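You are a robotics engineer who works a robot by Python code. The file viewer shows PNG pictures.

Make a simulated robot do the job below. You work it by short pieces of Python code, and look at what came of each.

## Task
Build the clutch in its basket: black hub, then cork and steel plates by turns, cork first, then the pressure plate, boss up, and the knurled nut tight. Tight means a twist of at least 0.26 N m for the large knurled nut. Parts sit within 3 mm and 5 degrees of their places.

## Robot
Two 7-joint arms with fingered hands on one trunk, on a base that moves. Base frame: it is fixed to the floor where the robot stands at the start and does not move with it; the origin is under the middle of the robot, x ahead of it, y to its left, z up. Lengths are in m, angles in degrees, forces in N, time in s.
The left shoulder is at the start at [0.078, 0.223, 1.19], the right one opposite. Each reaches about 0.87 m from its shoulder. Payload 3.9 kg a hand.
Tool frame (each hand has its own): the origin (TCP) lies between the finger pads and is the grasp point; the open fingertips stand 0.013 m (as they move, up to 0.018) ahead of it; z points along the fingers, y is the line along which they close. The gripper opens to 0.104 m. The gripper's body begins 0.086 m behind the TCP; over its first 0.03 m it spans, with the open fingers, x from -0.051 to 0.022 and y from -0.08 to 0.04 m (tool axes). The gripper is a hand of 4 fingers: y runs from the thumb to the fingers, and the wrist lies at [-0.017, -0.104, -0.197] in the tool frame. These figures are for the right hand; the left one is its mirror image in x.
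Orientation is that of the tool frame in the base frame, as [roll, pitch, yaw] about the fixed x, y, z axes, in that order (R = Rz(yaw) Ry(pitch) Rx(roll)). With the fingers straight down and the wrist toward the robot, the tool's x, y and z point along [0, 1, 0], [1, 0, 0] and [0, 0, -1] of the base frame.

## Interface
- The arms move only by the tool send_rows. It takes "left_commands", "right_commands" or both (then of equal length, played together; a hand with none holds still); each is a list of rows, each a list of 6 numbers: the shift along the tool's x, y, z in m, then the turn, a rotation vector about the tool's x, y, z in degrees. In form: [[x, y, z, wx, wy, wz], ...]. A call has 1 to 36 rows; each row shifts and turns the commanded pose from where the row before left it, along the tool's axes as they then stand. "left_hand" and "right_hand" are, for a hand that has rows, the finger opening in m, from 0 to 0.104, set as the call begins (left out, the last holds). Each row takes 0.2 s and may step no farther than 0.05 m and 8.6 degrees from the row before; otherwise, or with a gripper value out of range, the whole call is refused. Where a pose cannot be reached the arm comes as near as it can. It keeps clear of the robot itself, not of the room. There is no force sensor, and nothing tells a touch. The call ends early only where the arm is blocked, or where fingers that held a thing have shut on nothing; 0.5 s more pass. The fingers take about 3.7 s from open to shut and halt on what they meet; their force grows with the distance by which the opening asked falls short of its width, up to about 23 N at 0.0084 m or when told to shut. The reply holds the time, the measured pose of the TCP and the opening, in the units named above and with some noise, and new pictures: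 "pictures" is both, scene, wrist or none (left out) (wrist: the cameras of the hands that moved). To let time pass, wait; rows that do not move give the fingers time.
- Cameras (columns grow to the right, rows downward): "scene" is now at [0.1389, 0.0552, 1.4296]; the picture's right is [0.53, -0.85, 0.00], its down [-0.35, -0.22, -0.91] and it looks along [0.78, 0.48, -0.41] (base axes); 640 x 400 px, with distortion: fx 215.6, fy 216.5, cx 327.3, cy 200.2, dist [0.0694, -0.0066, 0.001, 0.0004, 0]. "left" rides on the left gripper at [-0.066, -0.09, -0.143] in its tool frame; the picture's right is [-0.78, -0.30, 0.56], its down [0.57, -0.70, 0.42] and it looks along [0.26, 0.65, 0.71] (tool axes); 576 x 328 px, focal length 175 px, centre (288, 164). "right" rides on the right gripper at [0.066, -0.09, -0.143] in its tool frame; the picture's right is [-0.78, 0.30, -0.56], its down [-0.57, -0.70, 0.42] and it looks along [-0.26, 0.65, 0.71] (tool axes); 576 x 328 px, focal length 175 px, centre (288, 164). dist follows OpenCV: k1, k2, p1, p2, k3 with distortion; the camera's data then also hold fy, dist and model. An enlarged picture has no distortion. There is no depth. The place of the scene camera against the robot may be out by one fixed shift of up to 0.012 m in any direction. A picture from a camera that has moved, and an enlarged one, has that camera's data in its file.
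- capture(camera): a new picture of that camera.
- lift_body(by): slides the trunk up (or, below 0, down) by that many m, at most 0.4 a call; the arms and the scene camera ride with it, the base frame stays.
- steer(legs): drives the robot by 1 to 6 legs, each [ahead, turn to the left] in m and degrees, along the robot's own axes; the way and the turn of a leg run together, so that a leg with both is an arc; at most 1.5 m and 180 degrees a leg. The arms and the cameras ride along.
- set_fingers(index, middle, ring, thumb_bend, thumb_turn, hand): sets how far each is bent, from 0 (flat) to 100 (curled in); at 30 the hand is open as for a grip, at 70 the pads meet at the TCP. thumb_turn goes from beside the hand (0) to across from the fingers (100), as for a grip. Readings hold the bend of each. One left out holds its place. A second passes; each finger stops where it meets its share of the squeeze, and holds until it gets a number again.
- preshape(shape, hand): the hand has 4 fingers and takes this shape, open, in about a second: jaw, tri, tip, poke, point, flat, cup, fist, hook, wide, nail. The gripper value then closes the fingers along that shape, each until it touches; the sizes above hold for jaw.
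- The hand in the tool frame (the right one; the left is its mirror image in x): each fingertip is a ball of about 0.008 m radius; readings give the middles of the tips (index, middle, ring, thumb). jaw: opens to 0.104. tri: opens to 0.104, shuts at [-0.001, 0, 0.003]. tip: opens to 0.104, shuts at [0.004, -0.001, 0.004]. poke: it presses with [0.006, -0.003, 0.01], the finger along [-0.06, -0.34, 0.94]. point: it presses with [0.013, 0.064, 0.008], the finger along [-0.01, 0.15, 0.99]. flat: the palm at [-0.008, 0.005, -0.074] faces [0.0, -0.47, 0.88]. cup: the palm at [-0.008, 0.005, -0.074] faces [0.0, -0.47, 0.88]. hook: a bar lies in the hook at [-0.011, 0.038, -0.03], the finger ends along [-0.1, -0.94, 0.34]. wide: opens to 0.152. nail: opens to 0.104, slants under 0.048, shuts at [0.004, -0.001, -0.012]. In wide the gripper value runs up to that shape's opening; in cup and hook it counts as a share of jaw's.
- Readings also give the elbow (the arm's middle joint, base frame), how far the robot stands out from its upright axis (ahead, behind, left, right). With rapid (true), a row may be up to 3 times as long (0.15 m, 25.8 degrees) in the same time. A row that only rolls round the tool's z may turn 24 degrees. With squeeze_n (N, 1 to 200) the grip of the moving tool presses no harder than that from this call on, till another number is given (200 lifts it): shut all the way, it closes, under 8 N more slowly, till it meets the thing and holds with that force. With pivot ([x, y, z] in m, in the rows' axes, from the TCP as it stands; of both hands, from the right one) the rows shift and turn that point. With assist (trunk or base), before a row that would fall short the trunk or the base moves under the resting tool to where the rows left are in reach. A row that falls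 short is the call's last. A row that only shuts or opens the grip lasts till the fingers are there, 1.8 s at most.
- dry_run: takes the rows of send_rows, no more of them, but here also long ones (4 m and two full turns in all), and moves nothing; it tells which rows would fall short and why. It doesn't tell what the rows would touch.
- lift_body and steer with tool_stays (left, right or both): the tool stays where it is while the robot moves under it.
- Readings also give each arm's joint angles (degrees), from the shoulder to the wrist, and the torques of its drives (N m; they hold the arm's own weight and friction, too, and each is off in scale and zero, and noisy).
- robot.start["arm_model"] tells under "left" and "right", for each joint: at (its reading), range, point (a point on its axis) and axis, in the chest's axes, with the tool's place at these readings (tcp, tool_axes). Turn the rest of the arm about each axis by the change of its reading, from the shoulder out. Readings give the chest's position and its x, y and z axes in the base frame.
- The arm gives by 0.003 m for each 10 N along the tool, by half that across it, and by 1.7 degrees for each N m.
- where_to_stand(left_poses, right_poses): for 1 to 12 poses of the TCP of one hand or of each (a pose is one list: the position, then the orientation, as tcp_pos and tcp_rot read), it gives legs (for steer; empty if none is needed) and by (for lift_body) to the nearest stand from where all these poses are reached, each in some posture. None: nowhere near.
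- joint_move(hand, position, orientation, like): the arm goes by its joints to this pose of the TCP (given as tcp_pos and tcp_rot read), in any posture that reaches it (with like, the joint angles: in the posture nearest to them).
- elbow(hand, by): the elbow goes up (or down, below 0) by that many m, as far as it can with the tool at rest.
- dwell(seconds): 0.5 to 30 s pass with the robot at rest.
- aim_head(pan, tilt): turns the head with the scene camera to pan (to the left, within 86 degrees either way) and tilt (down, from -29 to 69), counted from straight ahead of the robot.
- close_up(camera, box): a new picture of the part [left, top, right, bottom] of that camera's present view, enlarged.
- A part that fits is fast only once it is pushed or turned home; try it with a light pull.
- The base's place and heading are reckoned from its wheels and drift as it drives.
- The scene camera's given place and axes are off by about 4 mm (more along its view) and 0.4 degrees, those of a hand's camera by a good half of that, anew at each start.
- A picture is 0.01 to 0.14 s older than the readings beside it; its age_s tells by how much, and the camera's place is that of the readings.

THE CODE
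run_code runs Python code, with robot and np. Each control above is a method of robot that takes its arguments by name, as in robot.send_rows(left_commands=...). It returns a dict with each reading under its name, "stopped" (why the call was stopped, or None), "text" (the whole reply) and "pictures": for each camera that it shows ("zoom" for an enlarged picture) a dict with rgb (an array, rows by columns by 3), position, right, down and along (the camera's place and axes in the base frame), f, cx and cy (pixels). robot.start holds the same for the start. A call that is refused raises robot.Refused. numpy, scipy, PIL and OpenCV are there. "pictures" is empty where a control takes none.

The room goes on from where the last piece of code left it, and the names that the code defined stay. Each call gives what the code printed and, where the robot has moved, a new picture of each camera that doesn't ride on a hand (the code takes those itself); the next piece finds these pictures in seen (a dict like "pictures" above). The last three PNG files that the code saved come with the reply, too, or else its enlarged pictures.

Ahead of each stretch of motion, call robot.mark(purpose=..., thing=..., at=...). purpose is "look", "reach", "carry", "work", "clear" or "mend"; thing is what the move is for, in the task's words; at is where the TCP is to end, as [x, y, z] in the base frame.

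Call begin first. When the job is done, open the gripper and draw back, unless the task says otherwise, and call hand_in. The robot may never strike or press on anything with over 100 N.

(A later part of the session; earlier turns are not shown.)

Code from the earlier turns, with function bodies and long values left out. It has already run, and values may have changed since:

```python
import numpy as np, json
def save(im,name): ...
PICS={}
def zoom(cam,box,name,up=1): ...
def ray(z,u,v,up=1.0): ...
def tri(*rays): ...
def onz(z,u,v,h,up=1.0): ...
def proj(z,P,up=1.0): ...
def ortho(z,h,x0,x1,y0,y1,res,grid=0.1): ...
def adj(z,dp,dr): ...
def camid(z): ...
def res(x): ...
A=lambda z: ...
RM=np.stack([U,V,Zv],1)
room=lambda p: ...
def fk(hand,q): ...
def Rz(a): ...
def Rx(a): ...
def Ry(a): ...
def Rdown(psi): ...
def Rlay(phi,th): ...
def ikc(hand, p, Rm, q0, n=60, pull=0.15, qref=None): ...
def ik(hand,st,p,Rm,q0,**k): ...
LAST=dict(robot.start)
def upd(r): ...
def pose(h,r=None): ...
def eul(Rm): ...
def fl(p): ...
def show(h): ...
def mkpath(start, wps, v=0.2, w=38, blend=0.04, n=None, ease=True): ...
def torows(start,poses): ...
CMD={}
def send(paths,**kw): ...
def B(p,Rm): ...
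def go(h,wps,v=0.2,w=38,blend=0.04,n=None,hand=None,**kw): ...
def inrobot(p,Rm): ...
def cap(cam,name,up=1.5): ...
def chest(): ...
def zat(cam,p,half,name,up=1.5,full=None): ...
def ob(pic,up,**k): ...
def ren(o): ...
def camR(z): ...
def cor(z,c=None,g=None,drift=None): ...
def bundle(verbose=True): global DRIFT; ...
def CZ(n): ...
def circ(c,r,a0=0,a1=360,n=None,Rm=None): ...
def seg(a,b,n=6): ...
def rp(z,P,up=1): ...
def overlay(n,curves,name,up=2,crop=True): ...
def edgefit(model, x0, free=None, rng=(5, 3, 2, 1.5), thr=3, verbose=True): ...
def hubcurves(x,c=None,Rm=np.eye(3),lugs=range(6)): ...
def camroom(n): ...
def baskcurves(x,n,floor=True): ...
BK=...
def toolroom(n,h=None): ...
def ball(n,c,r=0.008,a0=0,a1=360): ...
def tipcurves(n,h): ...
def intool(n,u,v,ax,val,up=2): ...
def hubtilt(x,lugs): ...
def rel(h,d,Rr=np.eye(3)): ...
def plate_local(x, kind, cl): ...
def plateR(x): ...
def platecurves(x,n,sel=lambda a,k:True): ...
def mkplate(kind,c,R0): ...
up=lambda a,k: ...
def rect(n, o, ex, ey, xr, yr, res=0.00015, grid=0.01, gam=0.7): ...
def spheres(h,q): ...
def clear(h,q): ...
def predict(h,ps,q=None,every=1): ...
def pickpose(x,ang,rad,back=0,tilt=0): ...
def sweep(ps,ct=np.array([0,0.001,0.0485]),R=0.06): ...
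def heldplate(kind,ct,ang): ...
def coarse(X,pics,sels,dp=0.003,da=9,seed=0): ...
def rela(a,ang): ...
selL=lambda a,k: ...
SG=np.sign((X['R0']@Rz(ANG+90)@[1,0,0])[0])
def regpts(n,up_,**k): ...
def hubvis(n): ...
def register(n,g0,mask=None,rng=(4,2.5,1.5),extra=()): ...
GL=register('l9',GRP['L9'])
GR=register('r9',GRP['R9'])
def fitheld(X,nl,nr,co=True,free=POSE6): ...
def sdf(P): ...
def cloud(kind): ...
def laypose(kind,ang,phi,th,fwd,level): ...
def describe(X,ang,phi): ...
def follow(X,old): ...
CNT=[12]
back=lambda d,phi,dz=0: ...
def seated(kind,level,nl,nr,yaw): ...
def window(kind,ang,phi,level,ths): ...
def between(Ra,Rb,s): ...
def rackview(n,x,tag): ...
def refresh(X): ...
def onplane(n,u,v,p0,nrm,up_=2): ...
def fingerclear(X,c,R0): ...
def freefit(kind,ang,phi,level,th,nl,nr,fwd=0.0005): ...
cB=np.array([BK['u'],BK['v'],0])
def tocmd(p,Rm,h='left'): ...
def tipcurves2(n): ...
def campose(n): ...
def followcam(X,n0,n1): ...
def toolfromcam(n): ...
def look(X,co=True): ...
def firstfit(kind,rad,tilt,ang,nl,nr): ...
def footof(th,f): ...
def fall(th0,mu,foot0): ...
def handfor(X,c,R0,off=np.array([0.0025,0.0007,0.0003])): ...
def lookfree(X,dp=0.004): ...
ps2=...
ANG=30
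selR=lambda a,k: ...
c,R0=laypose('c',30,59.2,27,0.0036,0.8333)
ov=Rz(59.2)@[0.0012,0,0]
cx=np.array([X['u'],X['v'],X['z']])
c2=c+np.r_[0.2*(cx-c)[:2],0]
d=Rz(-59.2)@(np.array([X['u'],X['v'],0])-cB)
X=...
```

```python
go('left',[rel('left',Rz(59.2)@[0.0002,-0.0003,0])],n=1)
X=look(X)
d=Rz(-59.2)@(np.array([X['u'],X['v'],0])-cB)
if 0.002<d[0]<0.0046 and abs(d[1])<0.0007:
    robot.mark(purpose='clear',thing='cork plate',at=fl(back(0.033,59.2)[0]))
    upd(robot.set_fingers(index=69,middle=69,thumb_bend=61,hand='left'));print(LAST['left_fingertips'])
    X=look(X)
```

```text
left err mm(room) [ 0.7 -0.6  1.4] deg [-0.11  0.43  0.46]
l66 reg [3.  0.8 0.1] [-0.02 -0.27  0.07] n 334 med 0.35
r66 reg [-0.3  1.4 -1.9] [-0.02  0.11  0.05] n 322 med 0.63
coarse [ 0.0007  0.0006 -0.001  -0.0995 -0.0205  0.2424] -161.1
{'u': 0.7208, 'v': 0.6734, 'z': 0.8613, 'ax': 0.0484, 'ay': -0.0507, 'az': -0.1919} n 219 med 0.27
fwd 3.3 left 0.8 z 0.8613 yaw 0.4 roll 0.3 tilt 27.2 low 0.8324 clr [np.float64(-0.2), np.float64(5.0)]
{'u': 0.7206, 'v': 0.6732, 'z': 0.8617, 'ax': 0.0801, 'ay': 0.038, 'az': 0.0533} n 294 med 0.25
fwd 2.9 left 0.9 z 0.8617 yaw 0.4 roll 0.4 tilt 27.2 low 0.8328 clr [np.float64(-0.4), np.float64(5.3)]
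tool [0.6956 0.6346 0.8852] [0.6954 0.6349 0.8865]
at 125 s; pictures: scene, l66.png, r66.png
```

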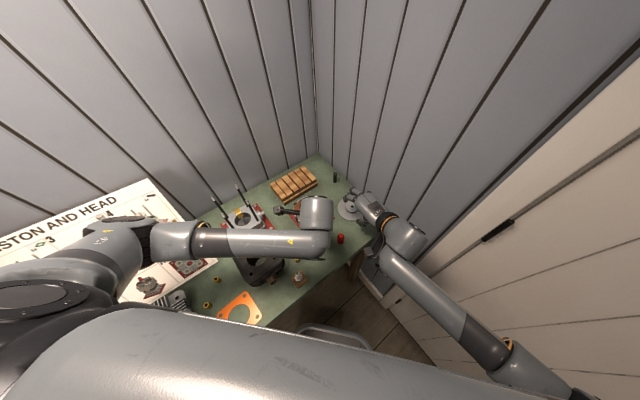

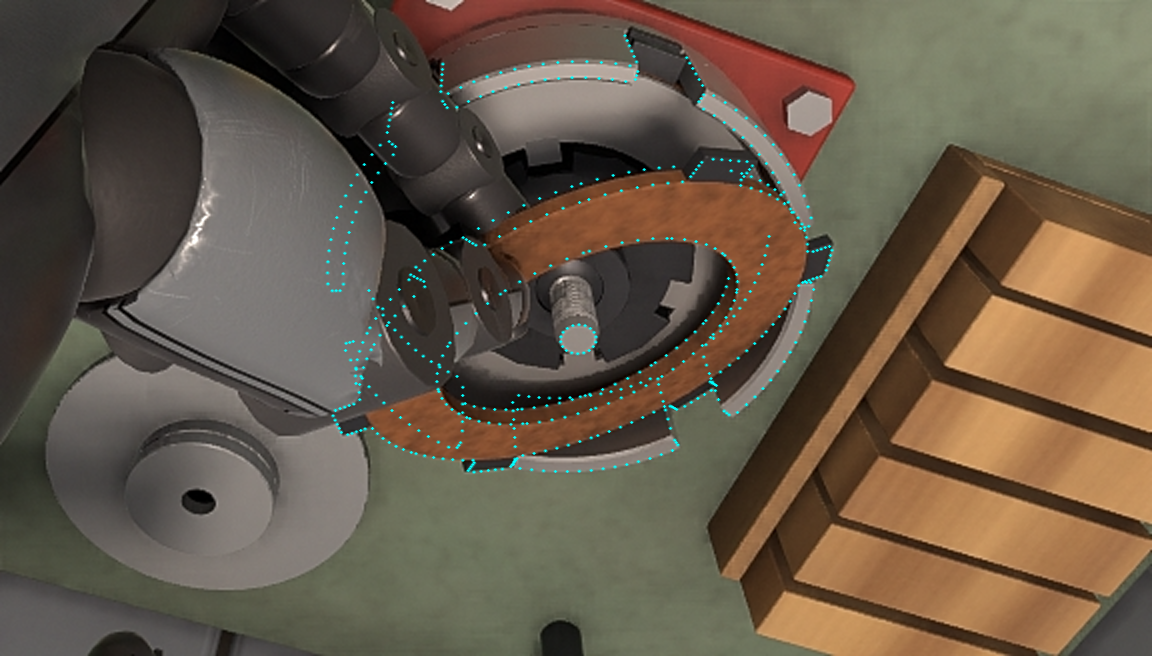

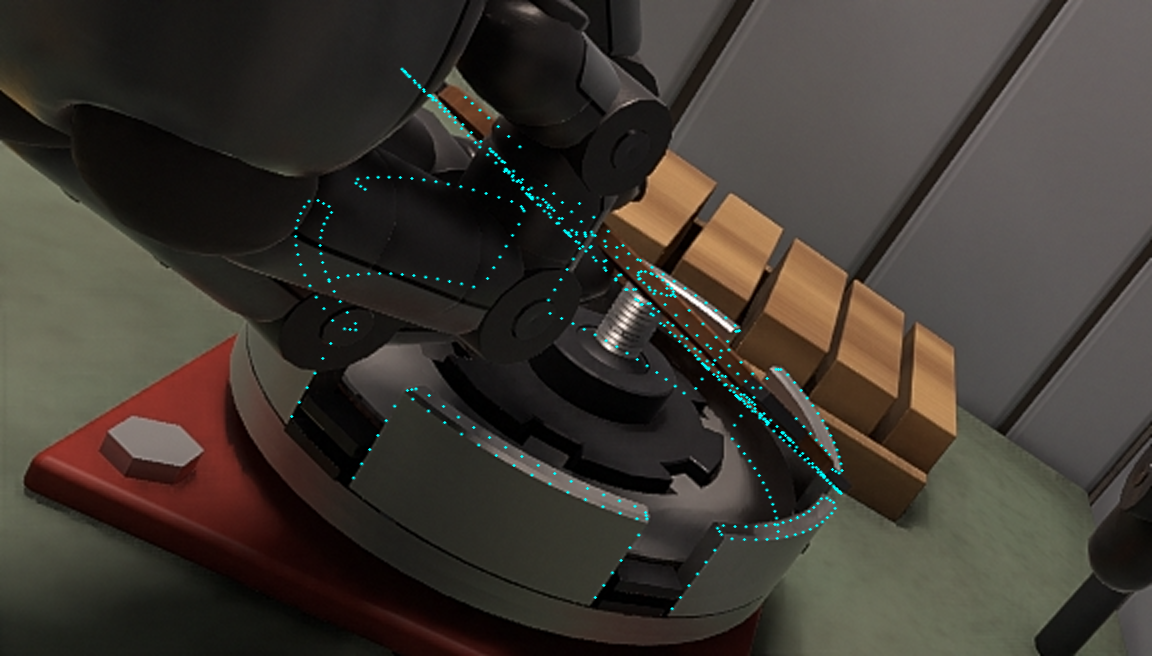

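```python
go('left',[rel('left',Rz(59.2)@[0.0002,-0.0006,0])],n=1)
X=look(X)
d=Rz(-59.2)@(np.array([X['u'],X['v'],0])-cB)
if 0.002<d[0]<0.0046 and abs(d[1])<0.0007:
    robot.mark(purpose='clear',thing='cork plate',at=fl(back(0.033,59.2)[0]))
    upd(robot.set_fingers(index=69,middle=69,thumb_bend=61,hand='left'));print(LAST['left_fingertips'])
    X=look(X)
```

```text
left err mm(room) [ 1.2 -0.7  0.8] deg [-0.05  0.15  0.26]
l67 reg [ 3.1  0.8 -0.5] [-0.03 -0.28  0.05] n 324 med 0.49
r67 reg [-0.4  1.3 -1.8] [-0.02  0.13  0.05] n 317 med 0.65
coarse [ 0.0002  0.0005 -0.0005 -0.1473 -0.2644 -0.1553] -164.9
{'u': 0.7223, 'v': 0.6738, 'z': 0.8623, 'ax': 0.0504, 'ay': 0.1516, 'az': -0.079} n 221 med 0.26
fwd 4.4 left -0.3 z 0.8623 yaw 0.3 roll 0.2 tilt 27.2 low 0.8335 clr [np.float64(0.4), np.float64(6.4)]
{'u': 0.7221, 'v': 0.6735, 'z': 0.8627, 'ax': 0.1635, 'ay': 0.1297, 'az': 0.1192} n 291 med 0.31
fwd 4.0 left -0.2 z 0.8627 yaw 0.4 roll 0.4 tilt 27.1 low 0.8339 clr [np.float64(0.7), np.float64(6.7)]
tool [0.697  0.635  0.8867] [0.6966 0.6346 0.8859]
[[-0.0074, 0.0079, 0.0043], [0.0105, 0.0071, 0.0038], [0.0302, -0.0051, -0.0636], [0.0029, -0.0187, 0.002]]
l68 reg [ 3.2  0.8 -0.8] [-0.02 -0.29  0.09] n 317 med 0.39
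r68 reg [-0.5  1.4 -2. ] [-0.01  0.13  0.03] n 327 med 0.59
coarse [ 0.0009  0.0009  0.0006 -1.3364  0.5254  0.6697] -135.6
{'u': 0.7223, 'v': 0.6739, 'z': 0.8624, 'ax': 0.0282, 'ay': 0.2252, 'az': -0.2014} n 196 med 0.29
fwd 4.4 left -0.3 z 0.8624 yaw 0.9 roll 0.4 tilt 28.6 low 0.8323 clr [np.float64(-0.1), np.float64(5.7)]
{'u': 0.7223, 'v': 0.6738, 'z': 0.8621, 'ax': 0.3086, 'ay': -0.2529, 'az': -0.094} n 272 med 0.35
fwd 4.4 left -0.3 z 0.8621 yaw 0.8 roll 0.4 tilt 28.2 low 0.8323 clr [np.float64(-0.0), np.float64(5.6)]
tool [0.697  0.6348 0.8868] [0.6965 0.6344 0.886 ]
at 127 s; pictures: scene, r67.png, l68.png, r68.png
```

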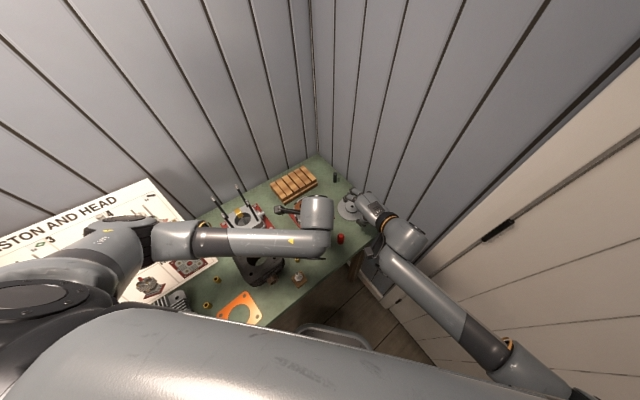

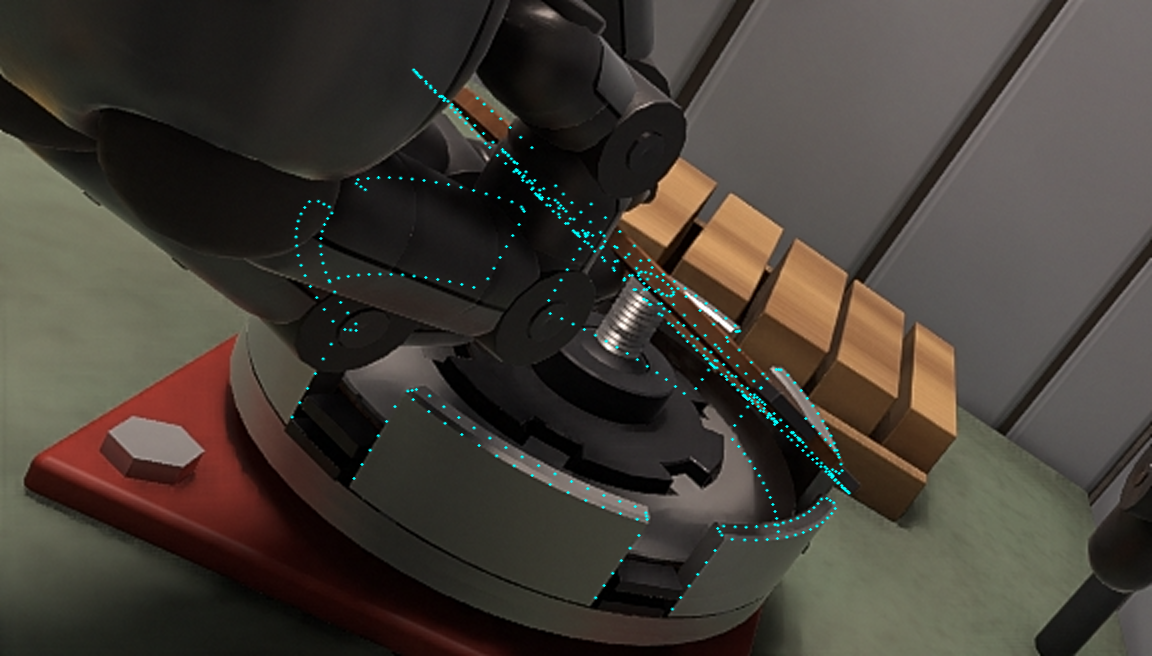

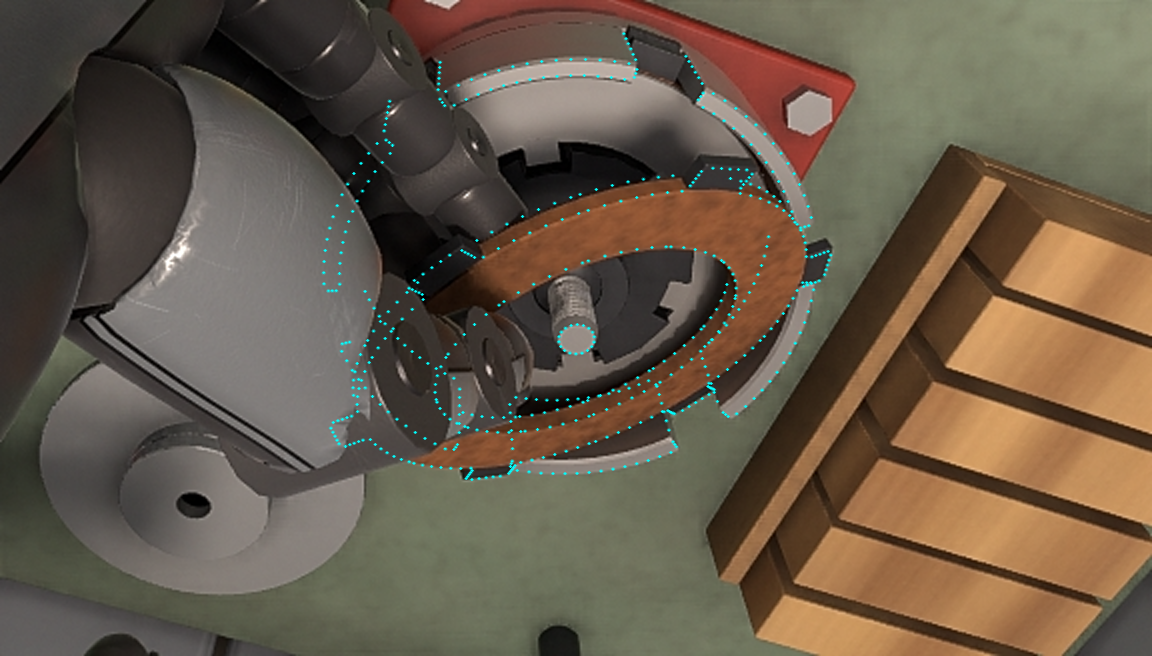

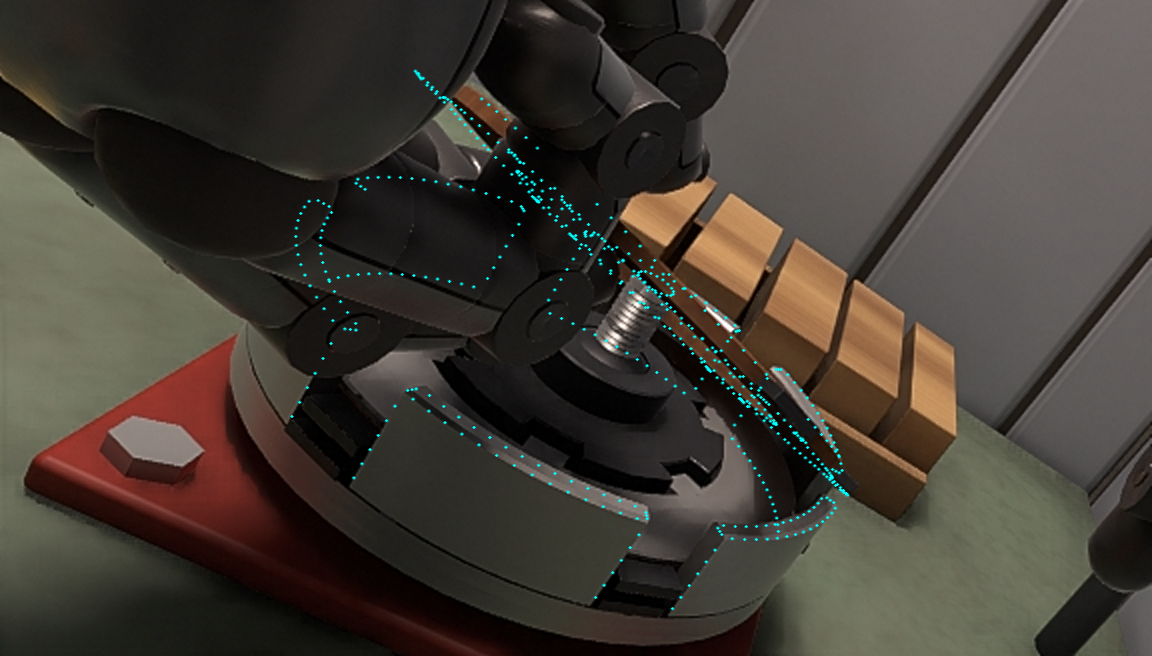

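```python
go('left',[rel('left',Rz(59.2)@[-0.008,0.0005,-0.007]),rel('left',Rz(59.2)@[-0.034,0.0005,-0.007])],v=0.04,blend=0.004)
zat('right',[0.72,0.665,0.845],0.065,'r70',2);zat('left',[0.72,0.67,0.84],0.07,'l70',2)
register('l70',GL);register('r70',GR);Y=seated('c',0.835,'l70','r70',29.2)
zat('left',[0.857,0.601,0.81],0.06,'l71',2)['grp']='l70'
```

```text
left err mm(room) [ 1.2 -0.6  1.1] deg [-0.05  0.15  0.26]
l70 reg [ 2.3  1.8 -1.5] [-0.02 -0.24  0.08] n 410 med 0.46
r70 reg [-0.4  2.1 -2.2] [-0.04  0.12  0.05] n 368 med 0.56
{'u': 0.7195, 'v': 0.67, 'z': 0.8369, 'ax': -0.0747, 'ay': 0.403, 'az': 0.1318} n 302 med 0.41
at 129 s; pictures: scene, l70.png, r70.png, l71.png
```

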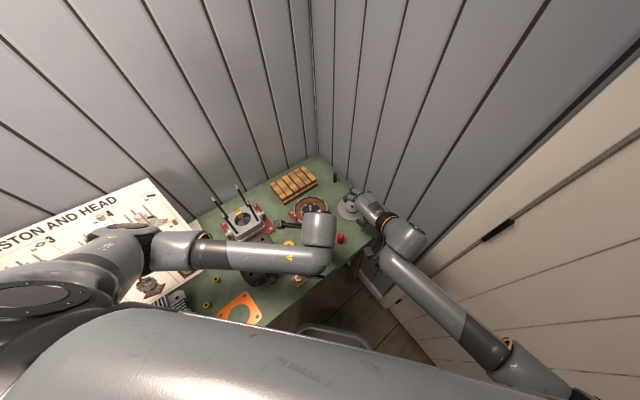

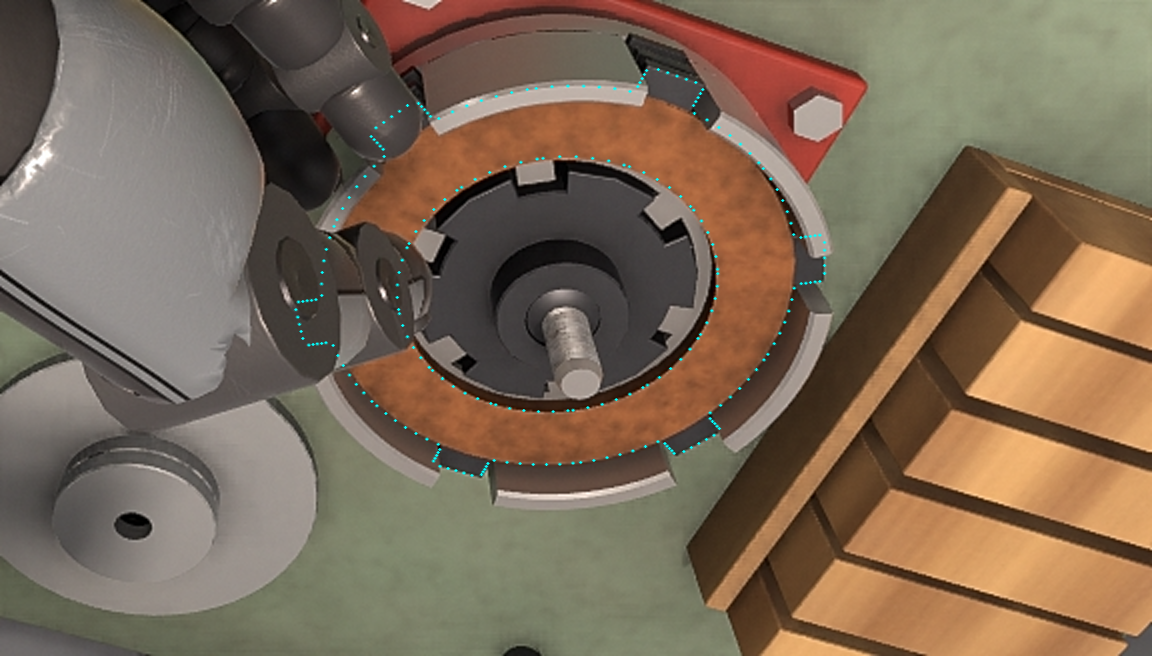

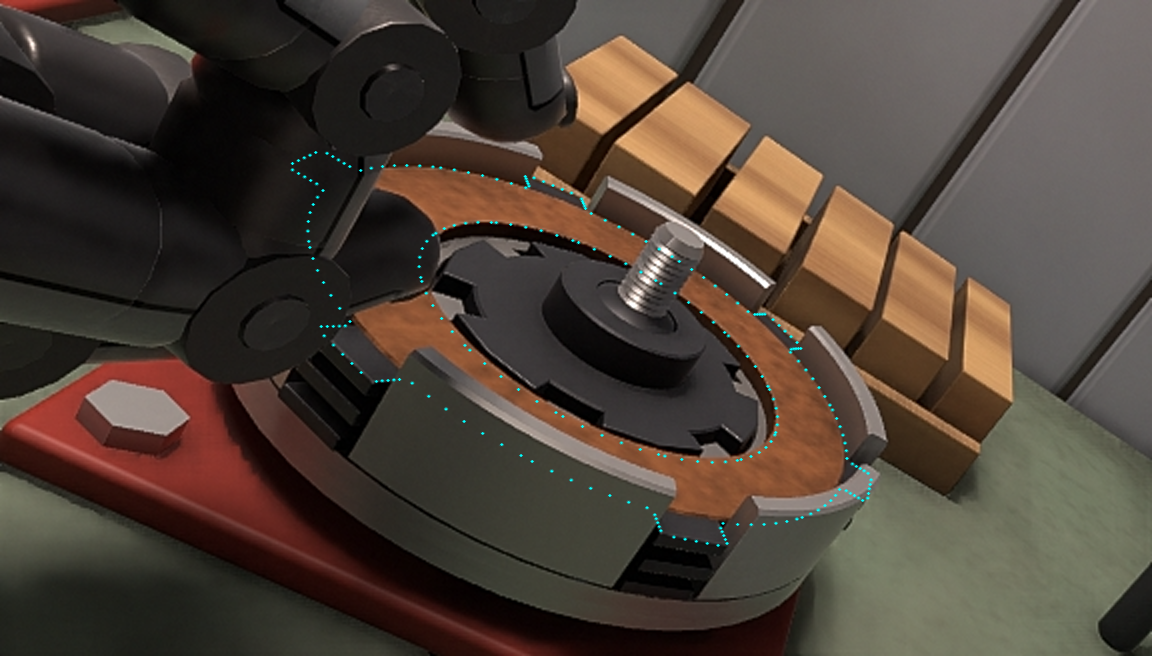

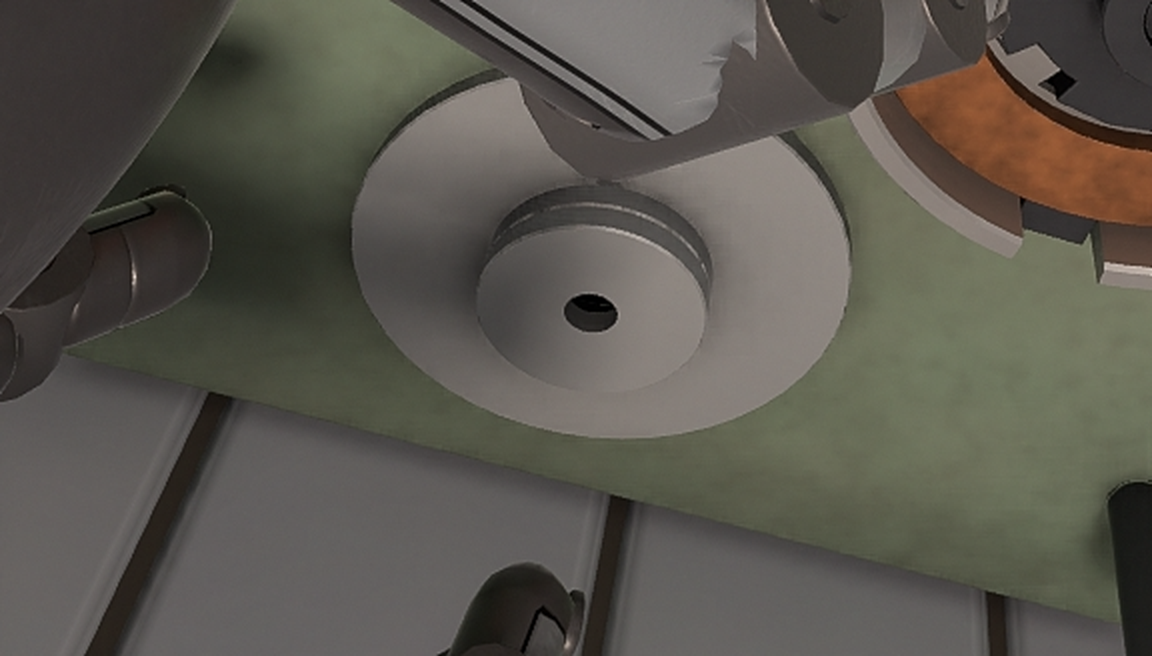

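```python
def ppcurves(x,n):
    c=np.array([x['u'],x['v'],x['z']]);cp=camroom(n)-c;az=np.degrees(np.arctan2(cp[1],cp[0]));Q=Rx(x['rx'])@Ry(x['ry'])
    out=[circ([0,0,0],x['rh'],0,345,24),circ([0,0,0],x['rb']),circ([0,0,-x['hb']],x['R'],0,357,120),circ([0,0,-x['hb']],x['rb']+0.0004,az-70,az+70),circ([0,0,-x['hb']-x['t']],x['R'],az-60,az+60)]
    return [p@Q.T+c for p in out]
PP=dict(u=0.857,v=0.601,z=0.8145,rh=0.0055,rb=0.0235,hb=0.012,R=0.0525,t=0.004,rx=0,ry=0)
PP=edgefit(lambda x:[(n,c) for n in('l71','z2','z4','z5') for c in ppcurves(x,n)],PP,free=['u','v','z','rh','rb','hb','R','t'])
overlay('z2',ppcurves(PP,'z2'),'a')
def nutcurves(x,n):
    c=np.array([x['u'],x['v'],x['z']]);cp=camroom(n)-c;az=np.degrees(np.arctan2(cp[1],cp[0]));Q=Rx(x['rx'])@Ry(x['ry'])
    return [p@Q.T+c for p in(circ([0,0,0],x['rh'],0,350,36),circ([0,0,0],x['R'],0,355,72),circ([0,0,-x['h']],x['R'],az-70,az+70))]
NUT=dict(u=0.5917,v=0.619,z=0.8163,rh=0.005,R=0.0175,h=0.017,rx=0,ry=0)
PICS['r24']['grp']='r17'
NUT=edgefit(lambda x:[(n,c) for n in('rb0','sb0','z5','r24') for c in nutcurves(x,n)],NUT,free=['u','v','z','rh','R','h'],rng=(8,5,3,2))
overlay('r24',nutcurves(NUT,'r24'),'b');overlay('rb0',nutcurves(NUT,'rb0'),'c')
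p,Rm=room(CMD['left'][0]),RM.T@CMD['left'][1];Rl=Rdown(0)@Rx(-10)
psl=mkpath(CMD['left'],[B([0.675,0.645,0.94],between(Rm,Rl,0.25)),B([0.67,0.815,0.955],Rl)],v=0.15,w=40,blend=0.05)
Rp=Rdown(68);psr=mkpath(CMD['right'],[B([0.848,0.592,0.865],Rp@Rx(-4)),B([PP['u'],PP['v'],0.842],Rp)],n=len(psl))
predict('left',psl,every=4);predict('right',psr+[B([PP['u'],PP['v'],0.814],Rp)],every=4)
print(robot.dry_run(left_commands=torows(CMD['left'],psl),right_commands=torows(CMD['right'],psr))['text'][:100])
```

```text
{'u': 0.8585, 'v': 0.6023, 'z': 0.8125, 'rh': 0.0054, 'rb': 0.0236, 'hb': 0.0112, 'R': 0.0536, 't': 0.0003} n 948 med 0.47
{'u': 0.5917, 'v': 0.6191, 'z': 0.8161, 'rh': 0.0052, 'R': 0.0176, 'h': 0.018} n 411 med 0.26
0 [ 28.  45. -74. 125.  16. -90. -78.] 0.0 elbow [0.33 0.67 1.1 ] {'side': 0.234, 'back': 0.176, 'stud': 0.107, 'cyl': 0.069, 'poster': 0.037, 'arm': 0.067}
4 [ 22.  49. -53. 131.  32. -88. -66.] 0.0 elbow [0.3  0.67 1.11] {'side': 0.219, 'back': 0.173, 'stud': 0.116, 'cyl': 0.116, 'poster': 0.036, 'arm': 0.089}
8 [ 15.  49. -33. 127.  46. -80. -55.] 0.0 elbow [0.27 0.66 1.1 ] {'side': 0.207, 'back': 0.185, 'stud': 0.107, 'cyl': 0.145, 'poster': 0.047, 'arm': 0.122}
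12 [  9.  46. -17. 119.  56. -73. -44.] 0.0 elbow [0.26 0.64 1.09] {'side': 0.208, 'back': 0.105, 'stud': 0.085, 'cyl': 0.163, 'poster': 0.053, 'arm': 0.186}
16 [  6.  40.  -5. 111.  61. -67. -30.] 0.0 elbow [0.26 0.62 1.07] {'side': 0.222, 'back': 0.042, 'stud': 0.069, 'cyl': 0.162, 'poster': 0.039, 'arm': 0.261}
18 [  6.  38.  -3. 109.  61. -66. -26.] 0.0 elbow [0.26 0.62 1.06] {'side': 0.227, 'back': 0.03, 'stud': 0.066, 'cyl': 0.158, 'poster': 0.031, 'arm': 0.279}
0 [  3.  33. -48. 107.  -9. -21.  36.] 0.0 elbow [0.75 0.03 1.03] {'side': 0.065, 'back': 0.36, 'stud': 0.299, 'cyl': 0.215, 'poster': 0.457, 'arm': 0.061}
4 [  9.  33. -51. 107.  -4. -31.  37.] 0.0 elbow [0.77 0.05 1.04] {'side': 0.056, 'back': 0.344, 'stud': 0.296, 'cyl': 0.21, 'poster': 0.446, 'arm': 0.044}
8 [ 15.  31. -52. 105.   2. -42.  38.] 0.0 elbow [0.78 0.08 1.04] {'side': 0.045, 'back': 0.325, 'stud': 0.29, 'cyl': 0.208, 'poster': 0.431, 'arm': 0.033}
12 [ 20.  29. -53. 102.   8. -51.  38.] 0.0 elbow [0.79 0.11 1.05] {'side': 0.034, 'back': 0.307, 'stud': 0.272, 'cyl': 0.209, 'poster': 0.418, 'arm': 0.031}
16 [ 26.  25. -53.  94.  14. -56.  37.] 0.0 elbow [0.8  0.14 1.05] {'side': 0.019, 'back': 0.286, 'stud': 0.258, 'cyl': 0.213, 'poster': 0.411, 'arm': 0.04}
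19 [ 27.  23. -55.  86.  14. -52.  36.] 0.0 elbow [0.8  0.15 1.05] {'side': 0.015, 'back': 0.28, 'stud': 0.256, 'cyl': 0.203, 'poster': 0.412, 'arm': 0.047}
every row is in reach
left fingertips at the last pose, as now bent (base frame): [[0.989, 0.367, 0.
at 129 s; pictures: scene, a.png, b.png, c.png
```

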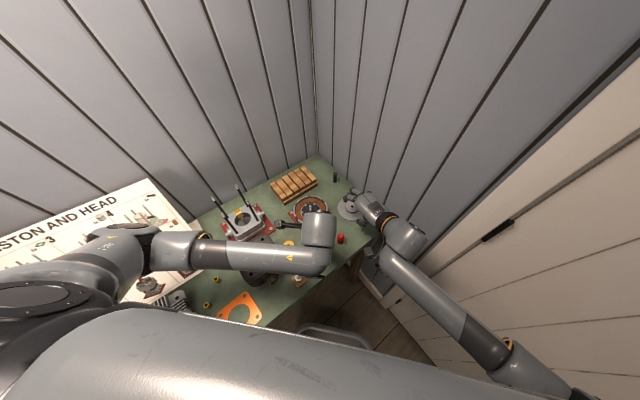

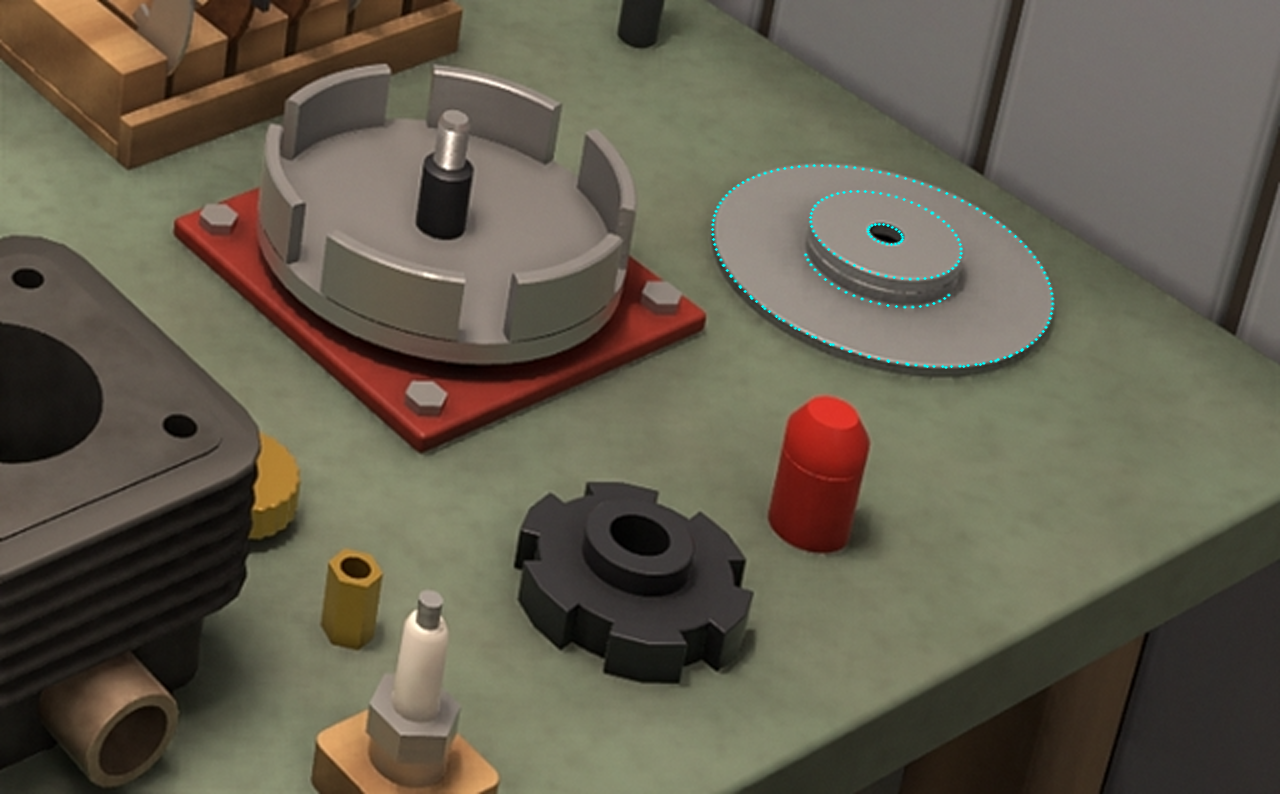

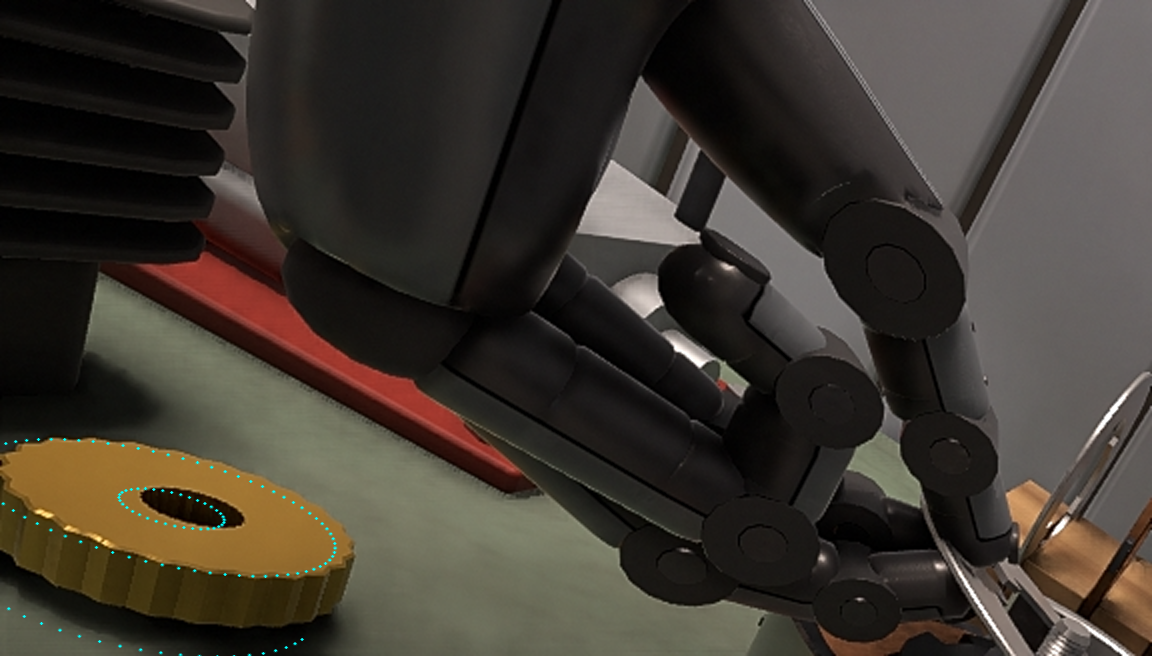

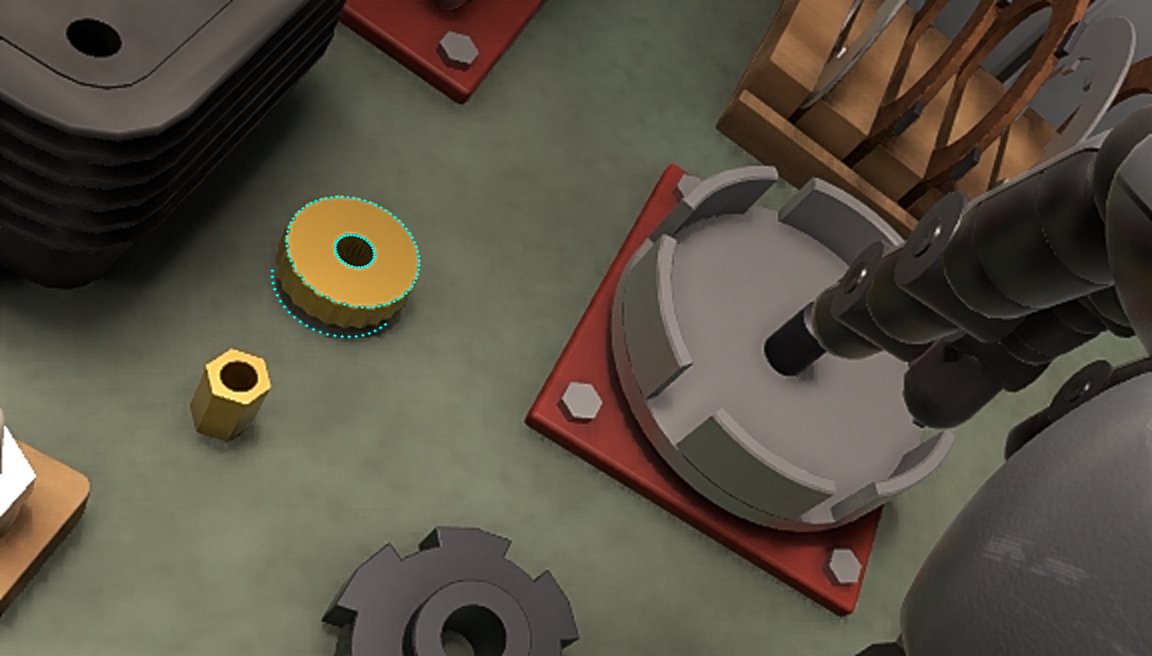

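```python
PP.update(t=0.0038,R=0.0533);NUT['h']=0.012
robot.mark(purpose='reach',thing='pressure plate',at=fl(RM@[PP['u'],PP['v'],0.814]))
send({'left':psl,'right':psr},left_hand=0.03,right_hand=0.058);show('left');show('right');print(LAST['right_fingertips'],clear('right',LAST['right_joint angles']))
z=PICS['rh1'];CTR=(camR(z).T@(z['tool'][0]-z['position']),camR(z).T@z['tool'][1])
cts=[camR(PICS[n]).T@(PICS[n]['tool'][0]-PICS[n]['position']) for n in('rh0','rh1','rh2','rh3','rh5','r6','r9')];CTR=(np.mean(cts,0),CTR[1]);print(np.std(cts,0))
def rtool(n):
    z=PICS[n];Rc=camR(z);return room(np.array(z['position'])+Rc@CTR[0]),RM.T@Rc@CTR[1]
zat('right',[PP['u'],PP['v'],0.82],0.06,'r72',2)
P2=edgefit(lambda x:[('r72',c) for c in ppcurves(x,'r72')],PP,free=['u','v'],rng=(8,5,3,2))
P3=edgefit(lambda x:[('r72',c) for c in ppcurves(x,'r72')],P2,free=['u','v','z','hb','t'],rng=(3,2))
overlay('r72',ppcurves(P2,'r72')+tipcurves('r72','right'),'r72');print(rtool('r72')[0])
zat('left',[0.86,0.59,0.86],0.10,'l72',2);
```

```text
left err mm(room) [ 0.2 -0.6  0.4] deg [-0.2  0.4  0.3]
right err mm(room) [-0.2  0.4  1. ] deg [-0.  0. -0.]
left t 133.0 room [0.6702 0.8144 0.9554] base [0.9844 0.3788 0.9554] [170.4, 0.2, 60.8] gap 0.0302 
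  q [6.0, 36.6, -1.7, 108.8, 59.6, -67.3, -26.4] elbow [0.266 0.612 1.058] tq [6.81, 5.78, 7.03, 8.44, -0.58, 0.82, 0.0]
right t 133.0 room [0.8583 0.6027 0.843 ] base [1.0438 0.1019 0.843 ] [-180.0, 0.0, 128.5] gap 0.0577 
  q [27.4, 24.1, -53.8, 91.5, 15.3, -56.3, 36.2] elbow [0.802 0.15  1.055] tq [13.14, 0.82, 6.56, 8.38, -0.79, 0.99, -0.04]
[[0.0101, 0.0359, 0.0039], [-0.0114, 0.0377, 0.0048], [-0.0308, -0.0077, -0.0541], [0.0006, -0.038, 0.0027]] {'side': 0.017, 'back': 0.28, 'stud': 0.255, 'cyl': 0.213, 'poster': 0.41, 'arm': 0.245}
[0.0009 0.0007 0.0007]
{'u': 0.857, 'v': 0.6027} n 200 med 0.92
{'u': 0.8558, 'v': 0.6014, 'z': 0.8151, 'hb': 0.0109, 't': 0.0012} n 222 med 0.41
[0.8567 0.6026 0.8433]
at 133 s; pictures: scene, r72.png, l72.png
```

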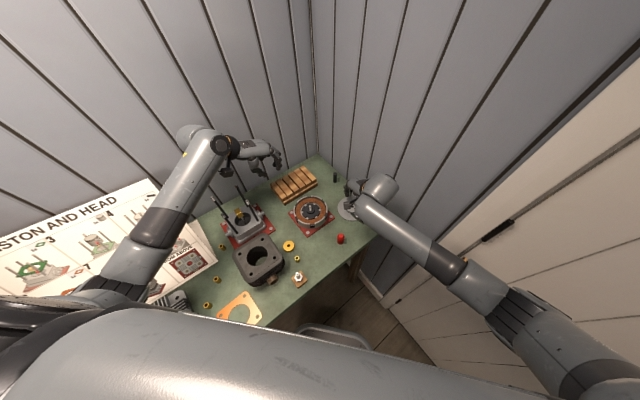

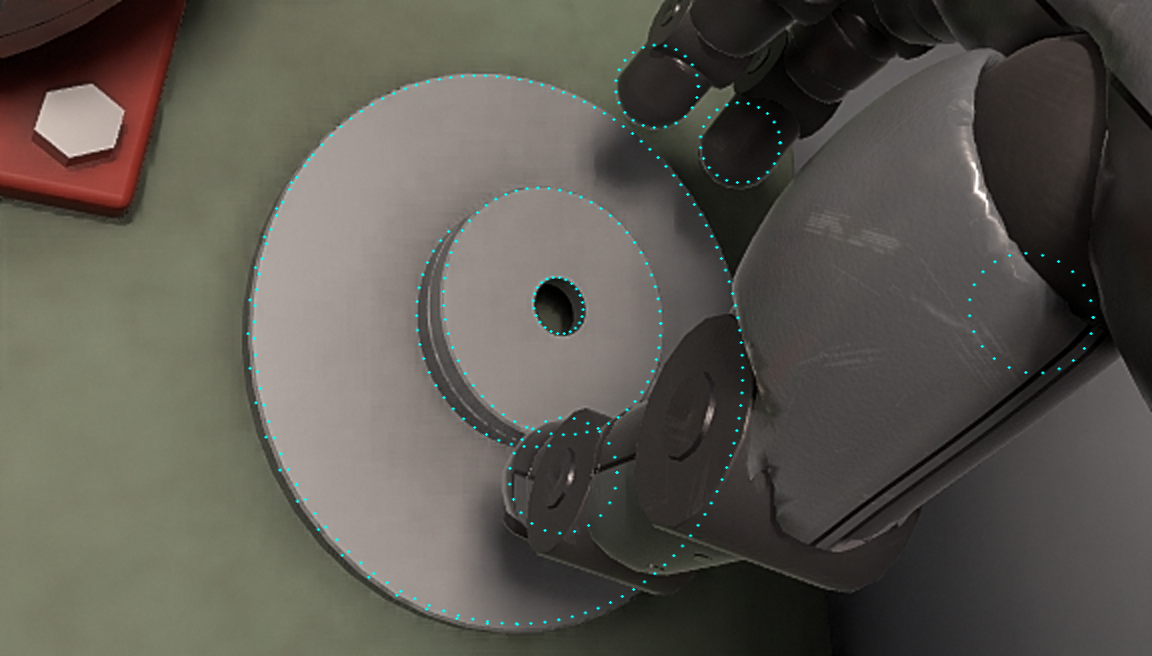

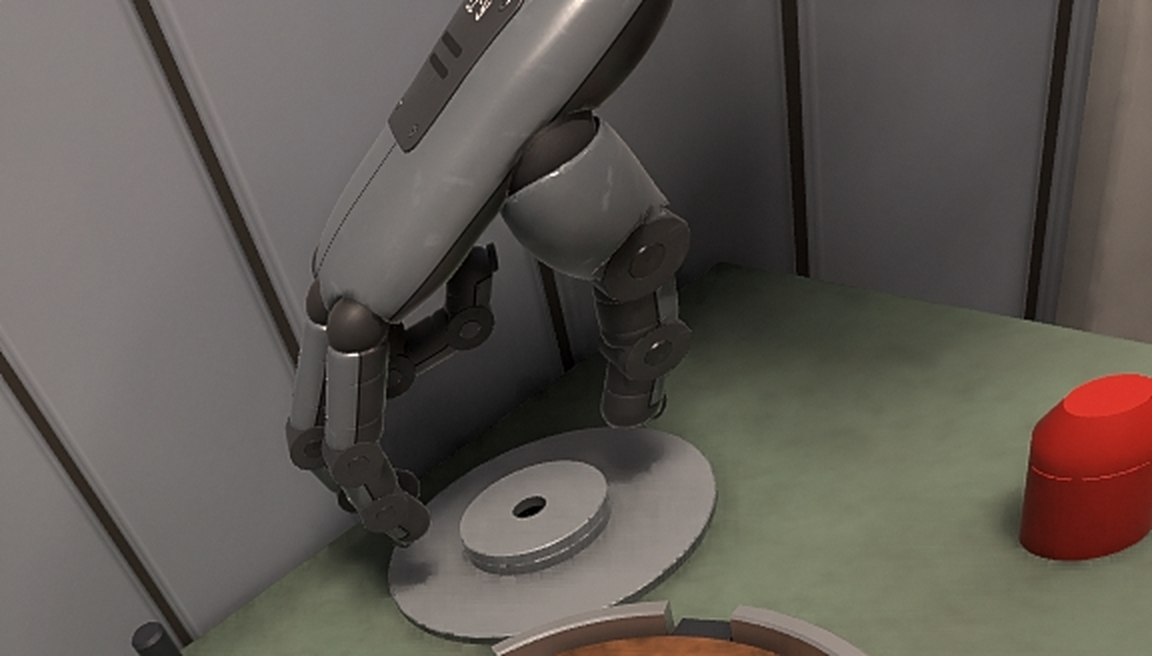

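```python
t=rel('right',[-0.0007,-0.001,-0.0275]);t=(t[0],t[1]@Rx(-1.0))
go('right',[t],v=0.04);show('right')
go('right',[rel('right',[0,0,0])],n=1,hand=0.0,squeeze_n=14);show('right');print(LAST['right_fingertips'])
zat('right',[PP['u'],PP['v'],0.815],0.06,'r73',2)
P3=edgefit(lambda x:[('r73',c) for c in ppcurves(x,'r73')],dict(P3,t=0.0038),free=['u','v','z','rx','ry'],rng=(6,4,3,2))
overlay('r73',ppcurves(P3,'r73')+tipcurves('r73','right'),'r73');print(rtool('r73')[0])
zat('left',[0.857,0.60,0.82],0.06,'l73',2);
```

```text
right err mm(room) [-0.   0.5  3. ] deg [-0.35 -0.07 -0.  ]
right t 134.7 room [0.8578 0.6018 0.8175] base [1.0429 0.1014 0.8175] [179.3, 0.2, 128.5] gap 0.0579 
  q [26.2, 22.8, -54.8, 87.4, 12.7, -52.0, 36.6] elbow [0.792 0.152 1.048] tq [11.23, 0.09, 4.07, 6.74, -0.32, 0.49, -0.09]
right err mm(room) [-1.6  0.1  4.7] deg [-0.39 -0.17 -0.  ]
right t 137.2 room [0.8562 0.6014 0.8192] base [1.0413 0.1018 0.8192] [179.3, 0.3, 128.5] gap 0.0378 
  q [26.2, 22.8, -54.8, 87.5, 12.8, -52.1, 36.6] elbow [0.792 0.152 1.048] tq [10.86, 0.57, 4.33, 6.7, -0.6, 0.88, -0.02]
[[0.0092, 0.028, 0.0034], [-0.0112, 0.0252, 0.0041], [-0.03, -0.0075, -0.0592], [0.0006, -0.0295, 0.0037]]
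{'u': 0.8562, 'v': 0.6013, 'z': 0.8151, 'rx': 0.6743, 'ry': -1.7407} n 183 med 0.43
[0.8566 0.6019 0.8185]
at 137 s; pictures: scene, r73.png, l73.png
```

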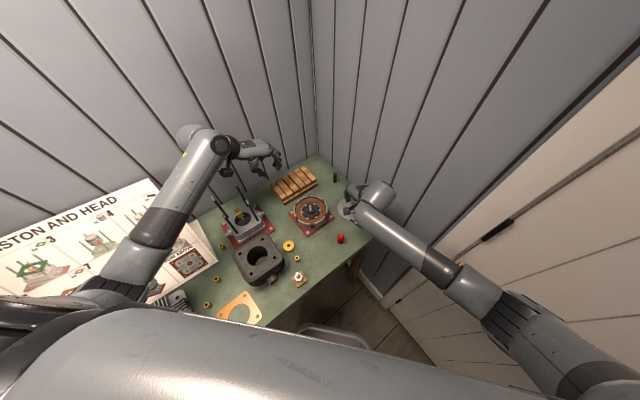

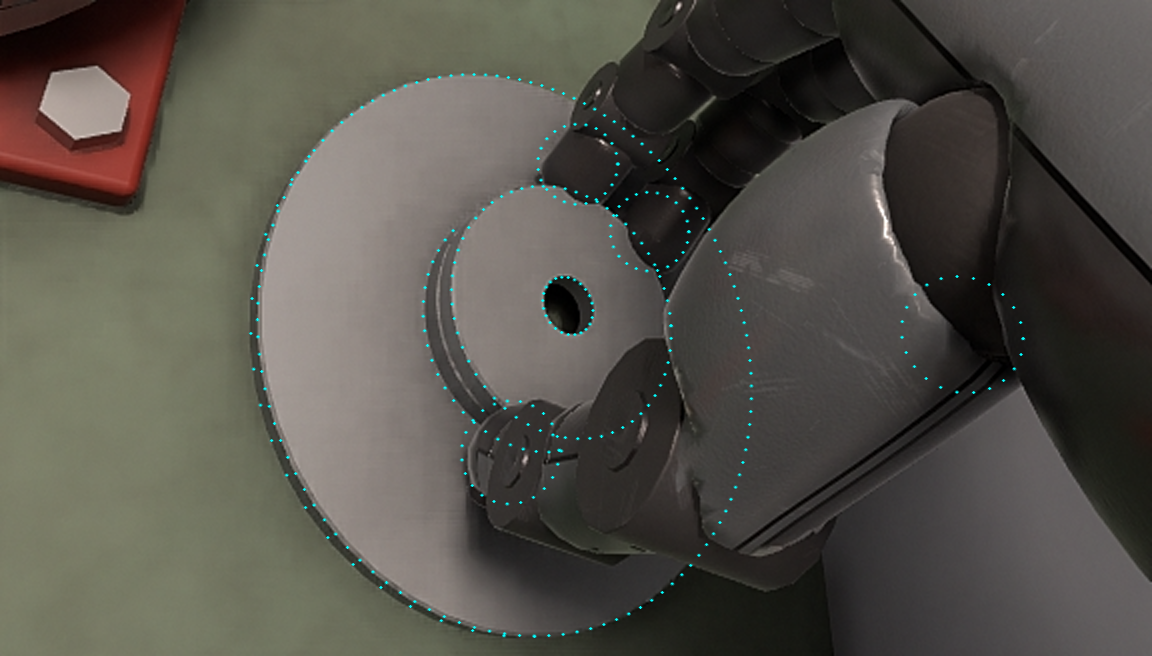

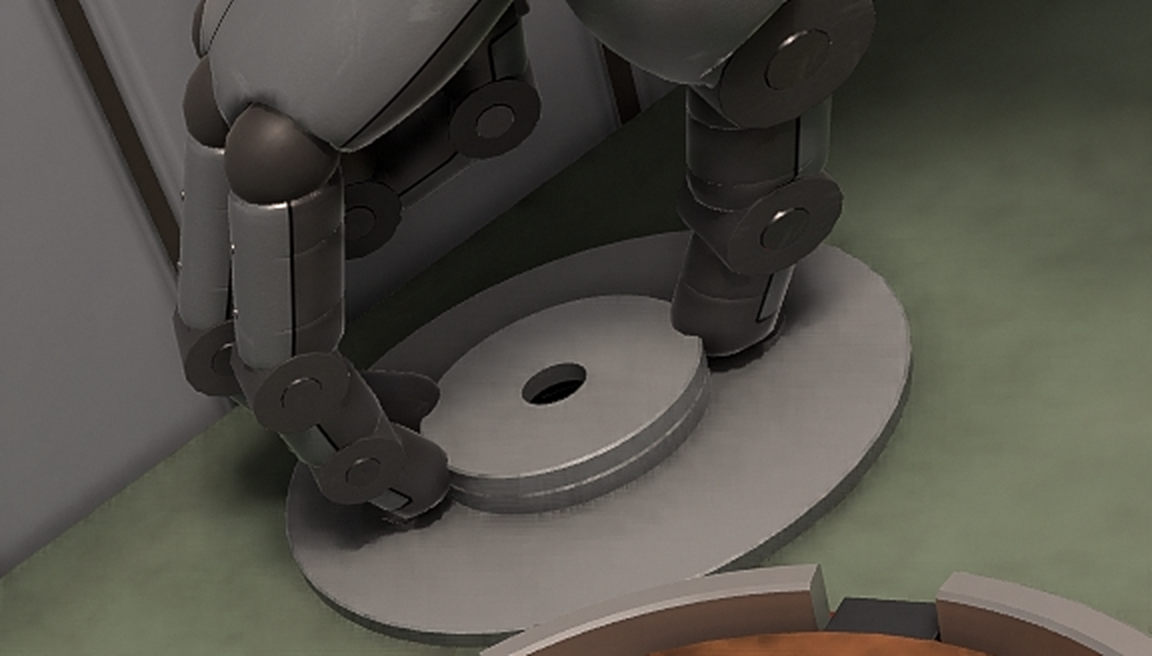

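```python
robot.mark(purpose='carry',thing='pressure plate',at=fl(RM@[BK['u'],BK['v'],0.859]))
p0,R0_=rtool('r73');pp_t=R0_.T@(np.array([P3['u'],P3['v'],P3['z']])-p0)
go('right',[rel('right',[-0.001,0,0.016])],v=0.025);show('right');print(LAST['right_fingertips'])
zat('right',[PP['u'],PP['v'],0.825],0.06,'r74',2);p1,R1=rtool('r74');c=p1+R1@pp_t
P4=edgefit(lambda x:[('r74',c) for c in ppcurves(x,'r74')],dict(P3,u=c[0],v=c[1],z=c[2],rx=0,ry=0),free=['u','v','z','rx','ry'],rng=(6,4,3,2))
overlay('r74',ppcurves(P4,'r74'),'r74');print(pp_t,R1.T@(np.array([P4['u'],P4['v'],P4['z']])-p1))
zat('left',[0.857,0.60,0.83],0.06,'l74',2);
```

```text
right err mm(room) [-1.4  0.7  1.2] deg [-0.17 -0.15 -0.1 ]
right t 138.8 room [0.8553 0.602  0.8317] base [1.0409 0.1028 0.8317] [179.1, 0.2, 128.4] gap 0.0378 
  q [26.2, 23.5, -54.2, 90.1, 13.0, -54.1, 36.6] elbow [0.794 0.149 1.049] tq [14.3, -0.27, 6.08, 8.76, -1.04, 0.95, 0.03]
[[0.0092, 0.028, 0.0034], [-0.0112, 0.0252, 0.0041], [-0.0301, -0.0048, -0.064], [-0.0006, -0.0293, 0.0029]]
{'u': 0.8554, 'v': 0.6011, 'z': 0.8288, 'rx': 0.5888, 'ry': -2.4091} n 184 med 0.45
[ 0.0002 -0.0008  0.0034] [ 0.0002 -0.0008  0.0033]
at 139 s; pictures: scene, r74.png, l74.png
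```

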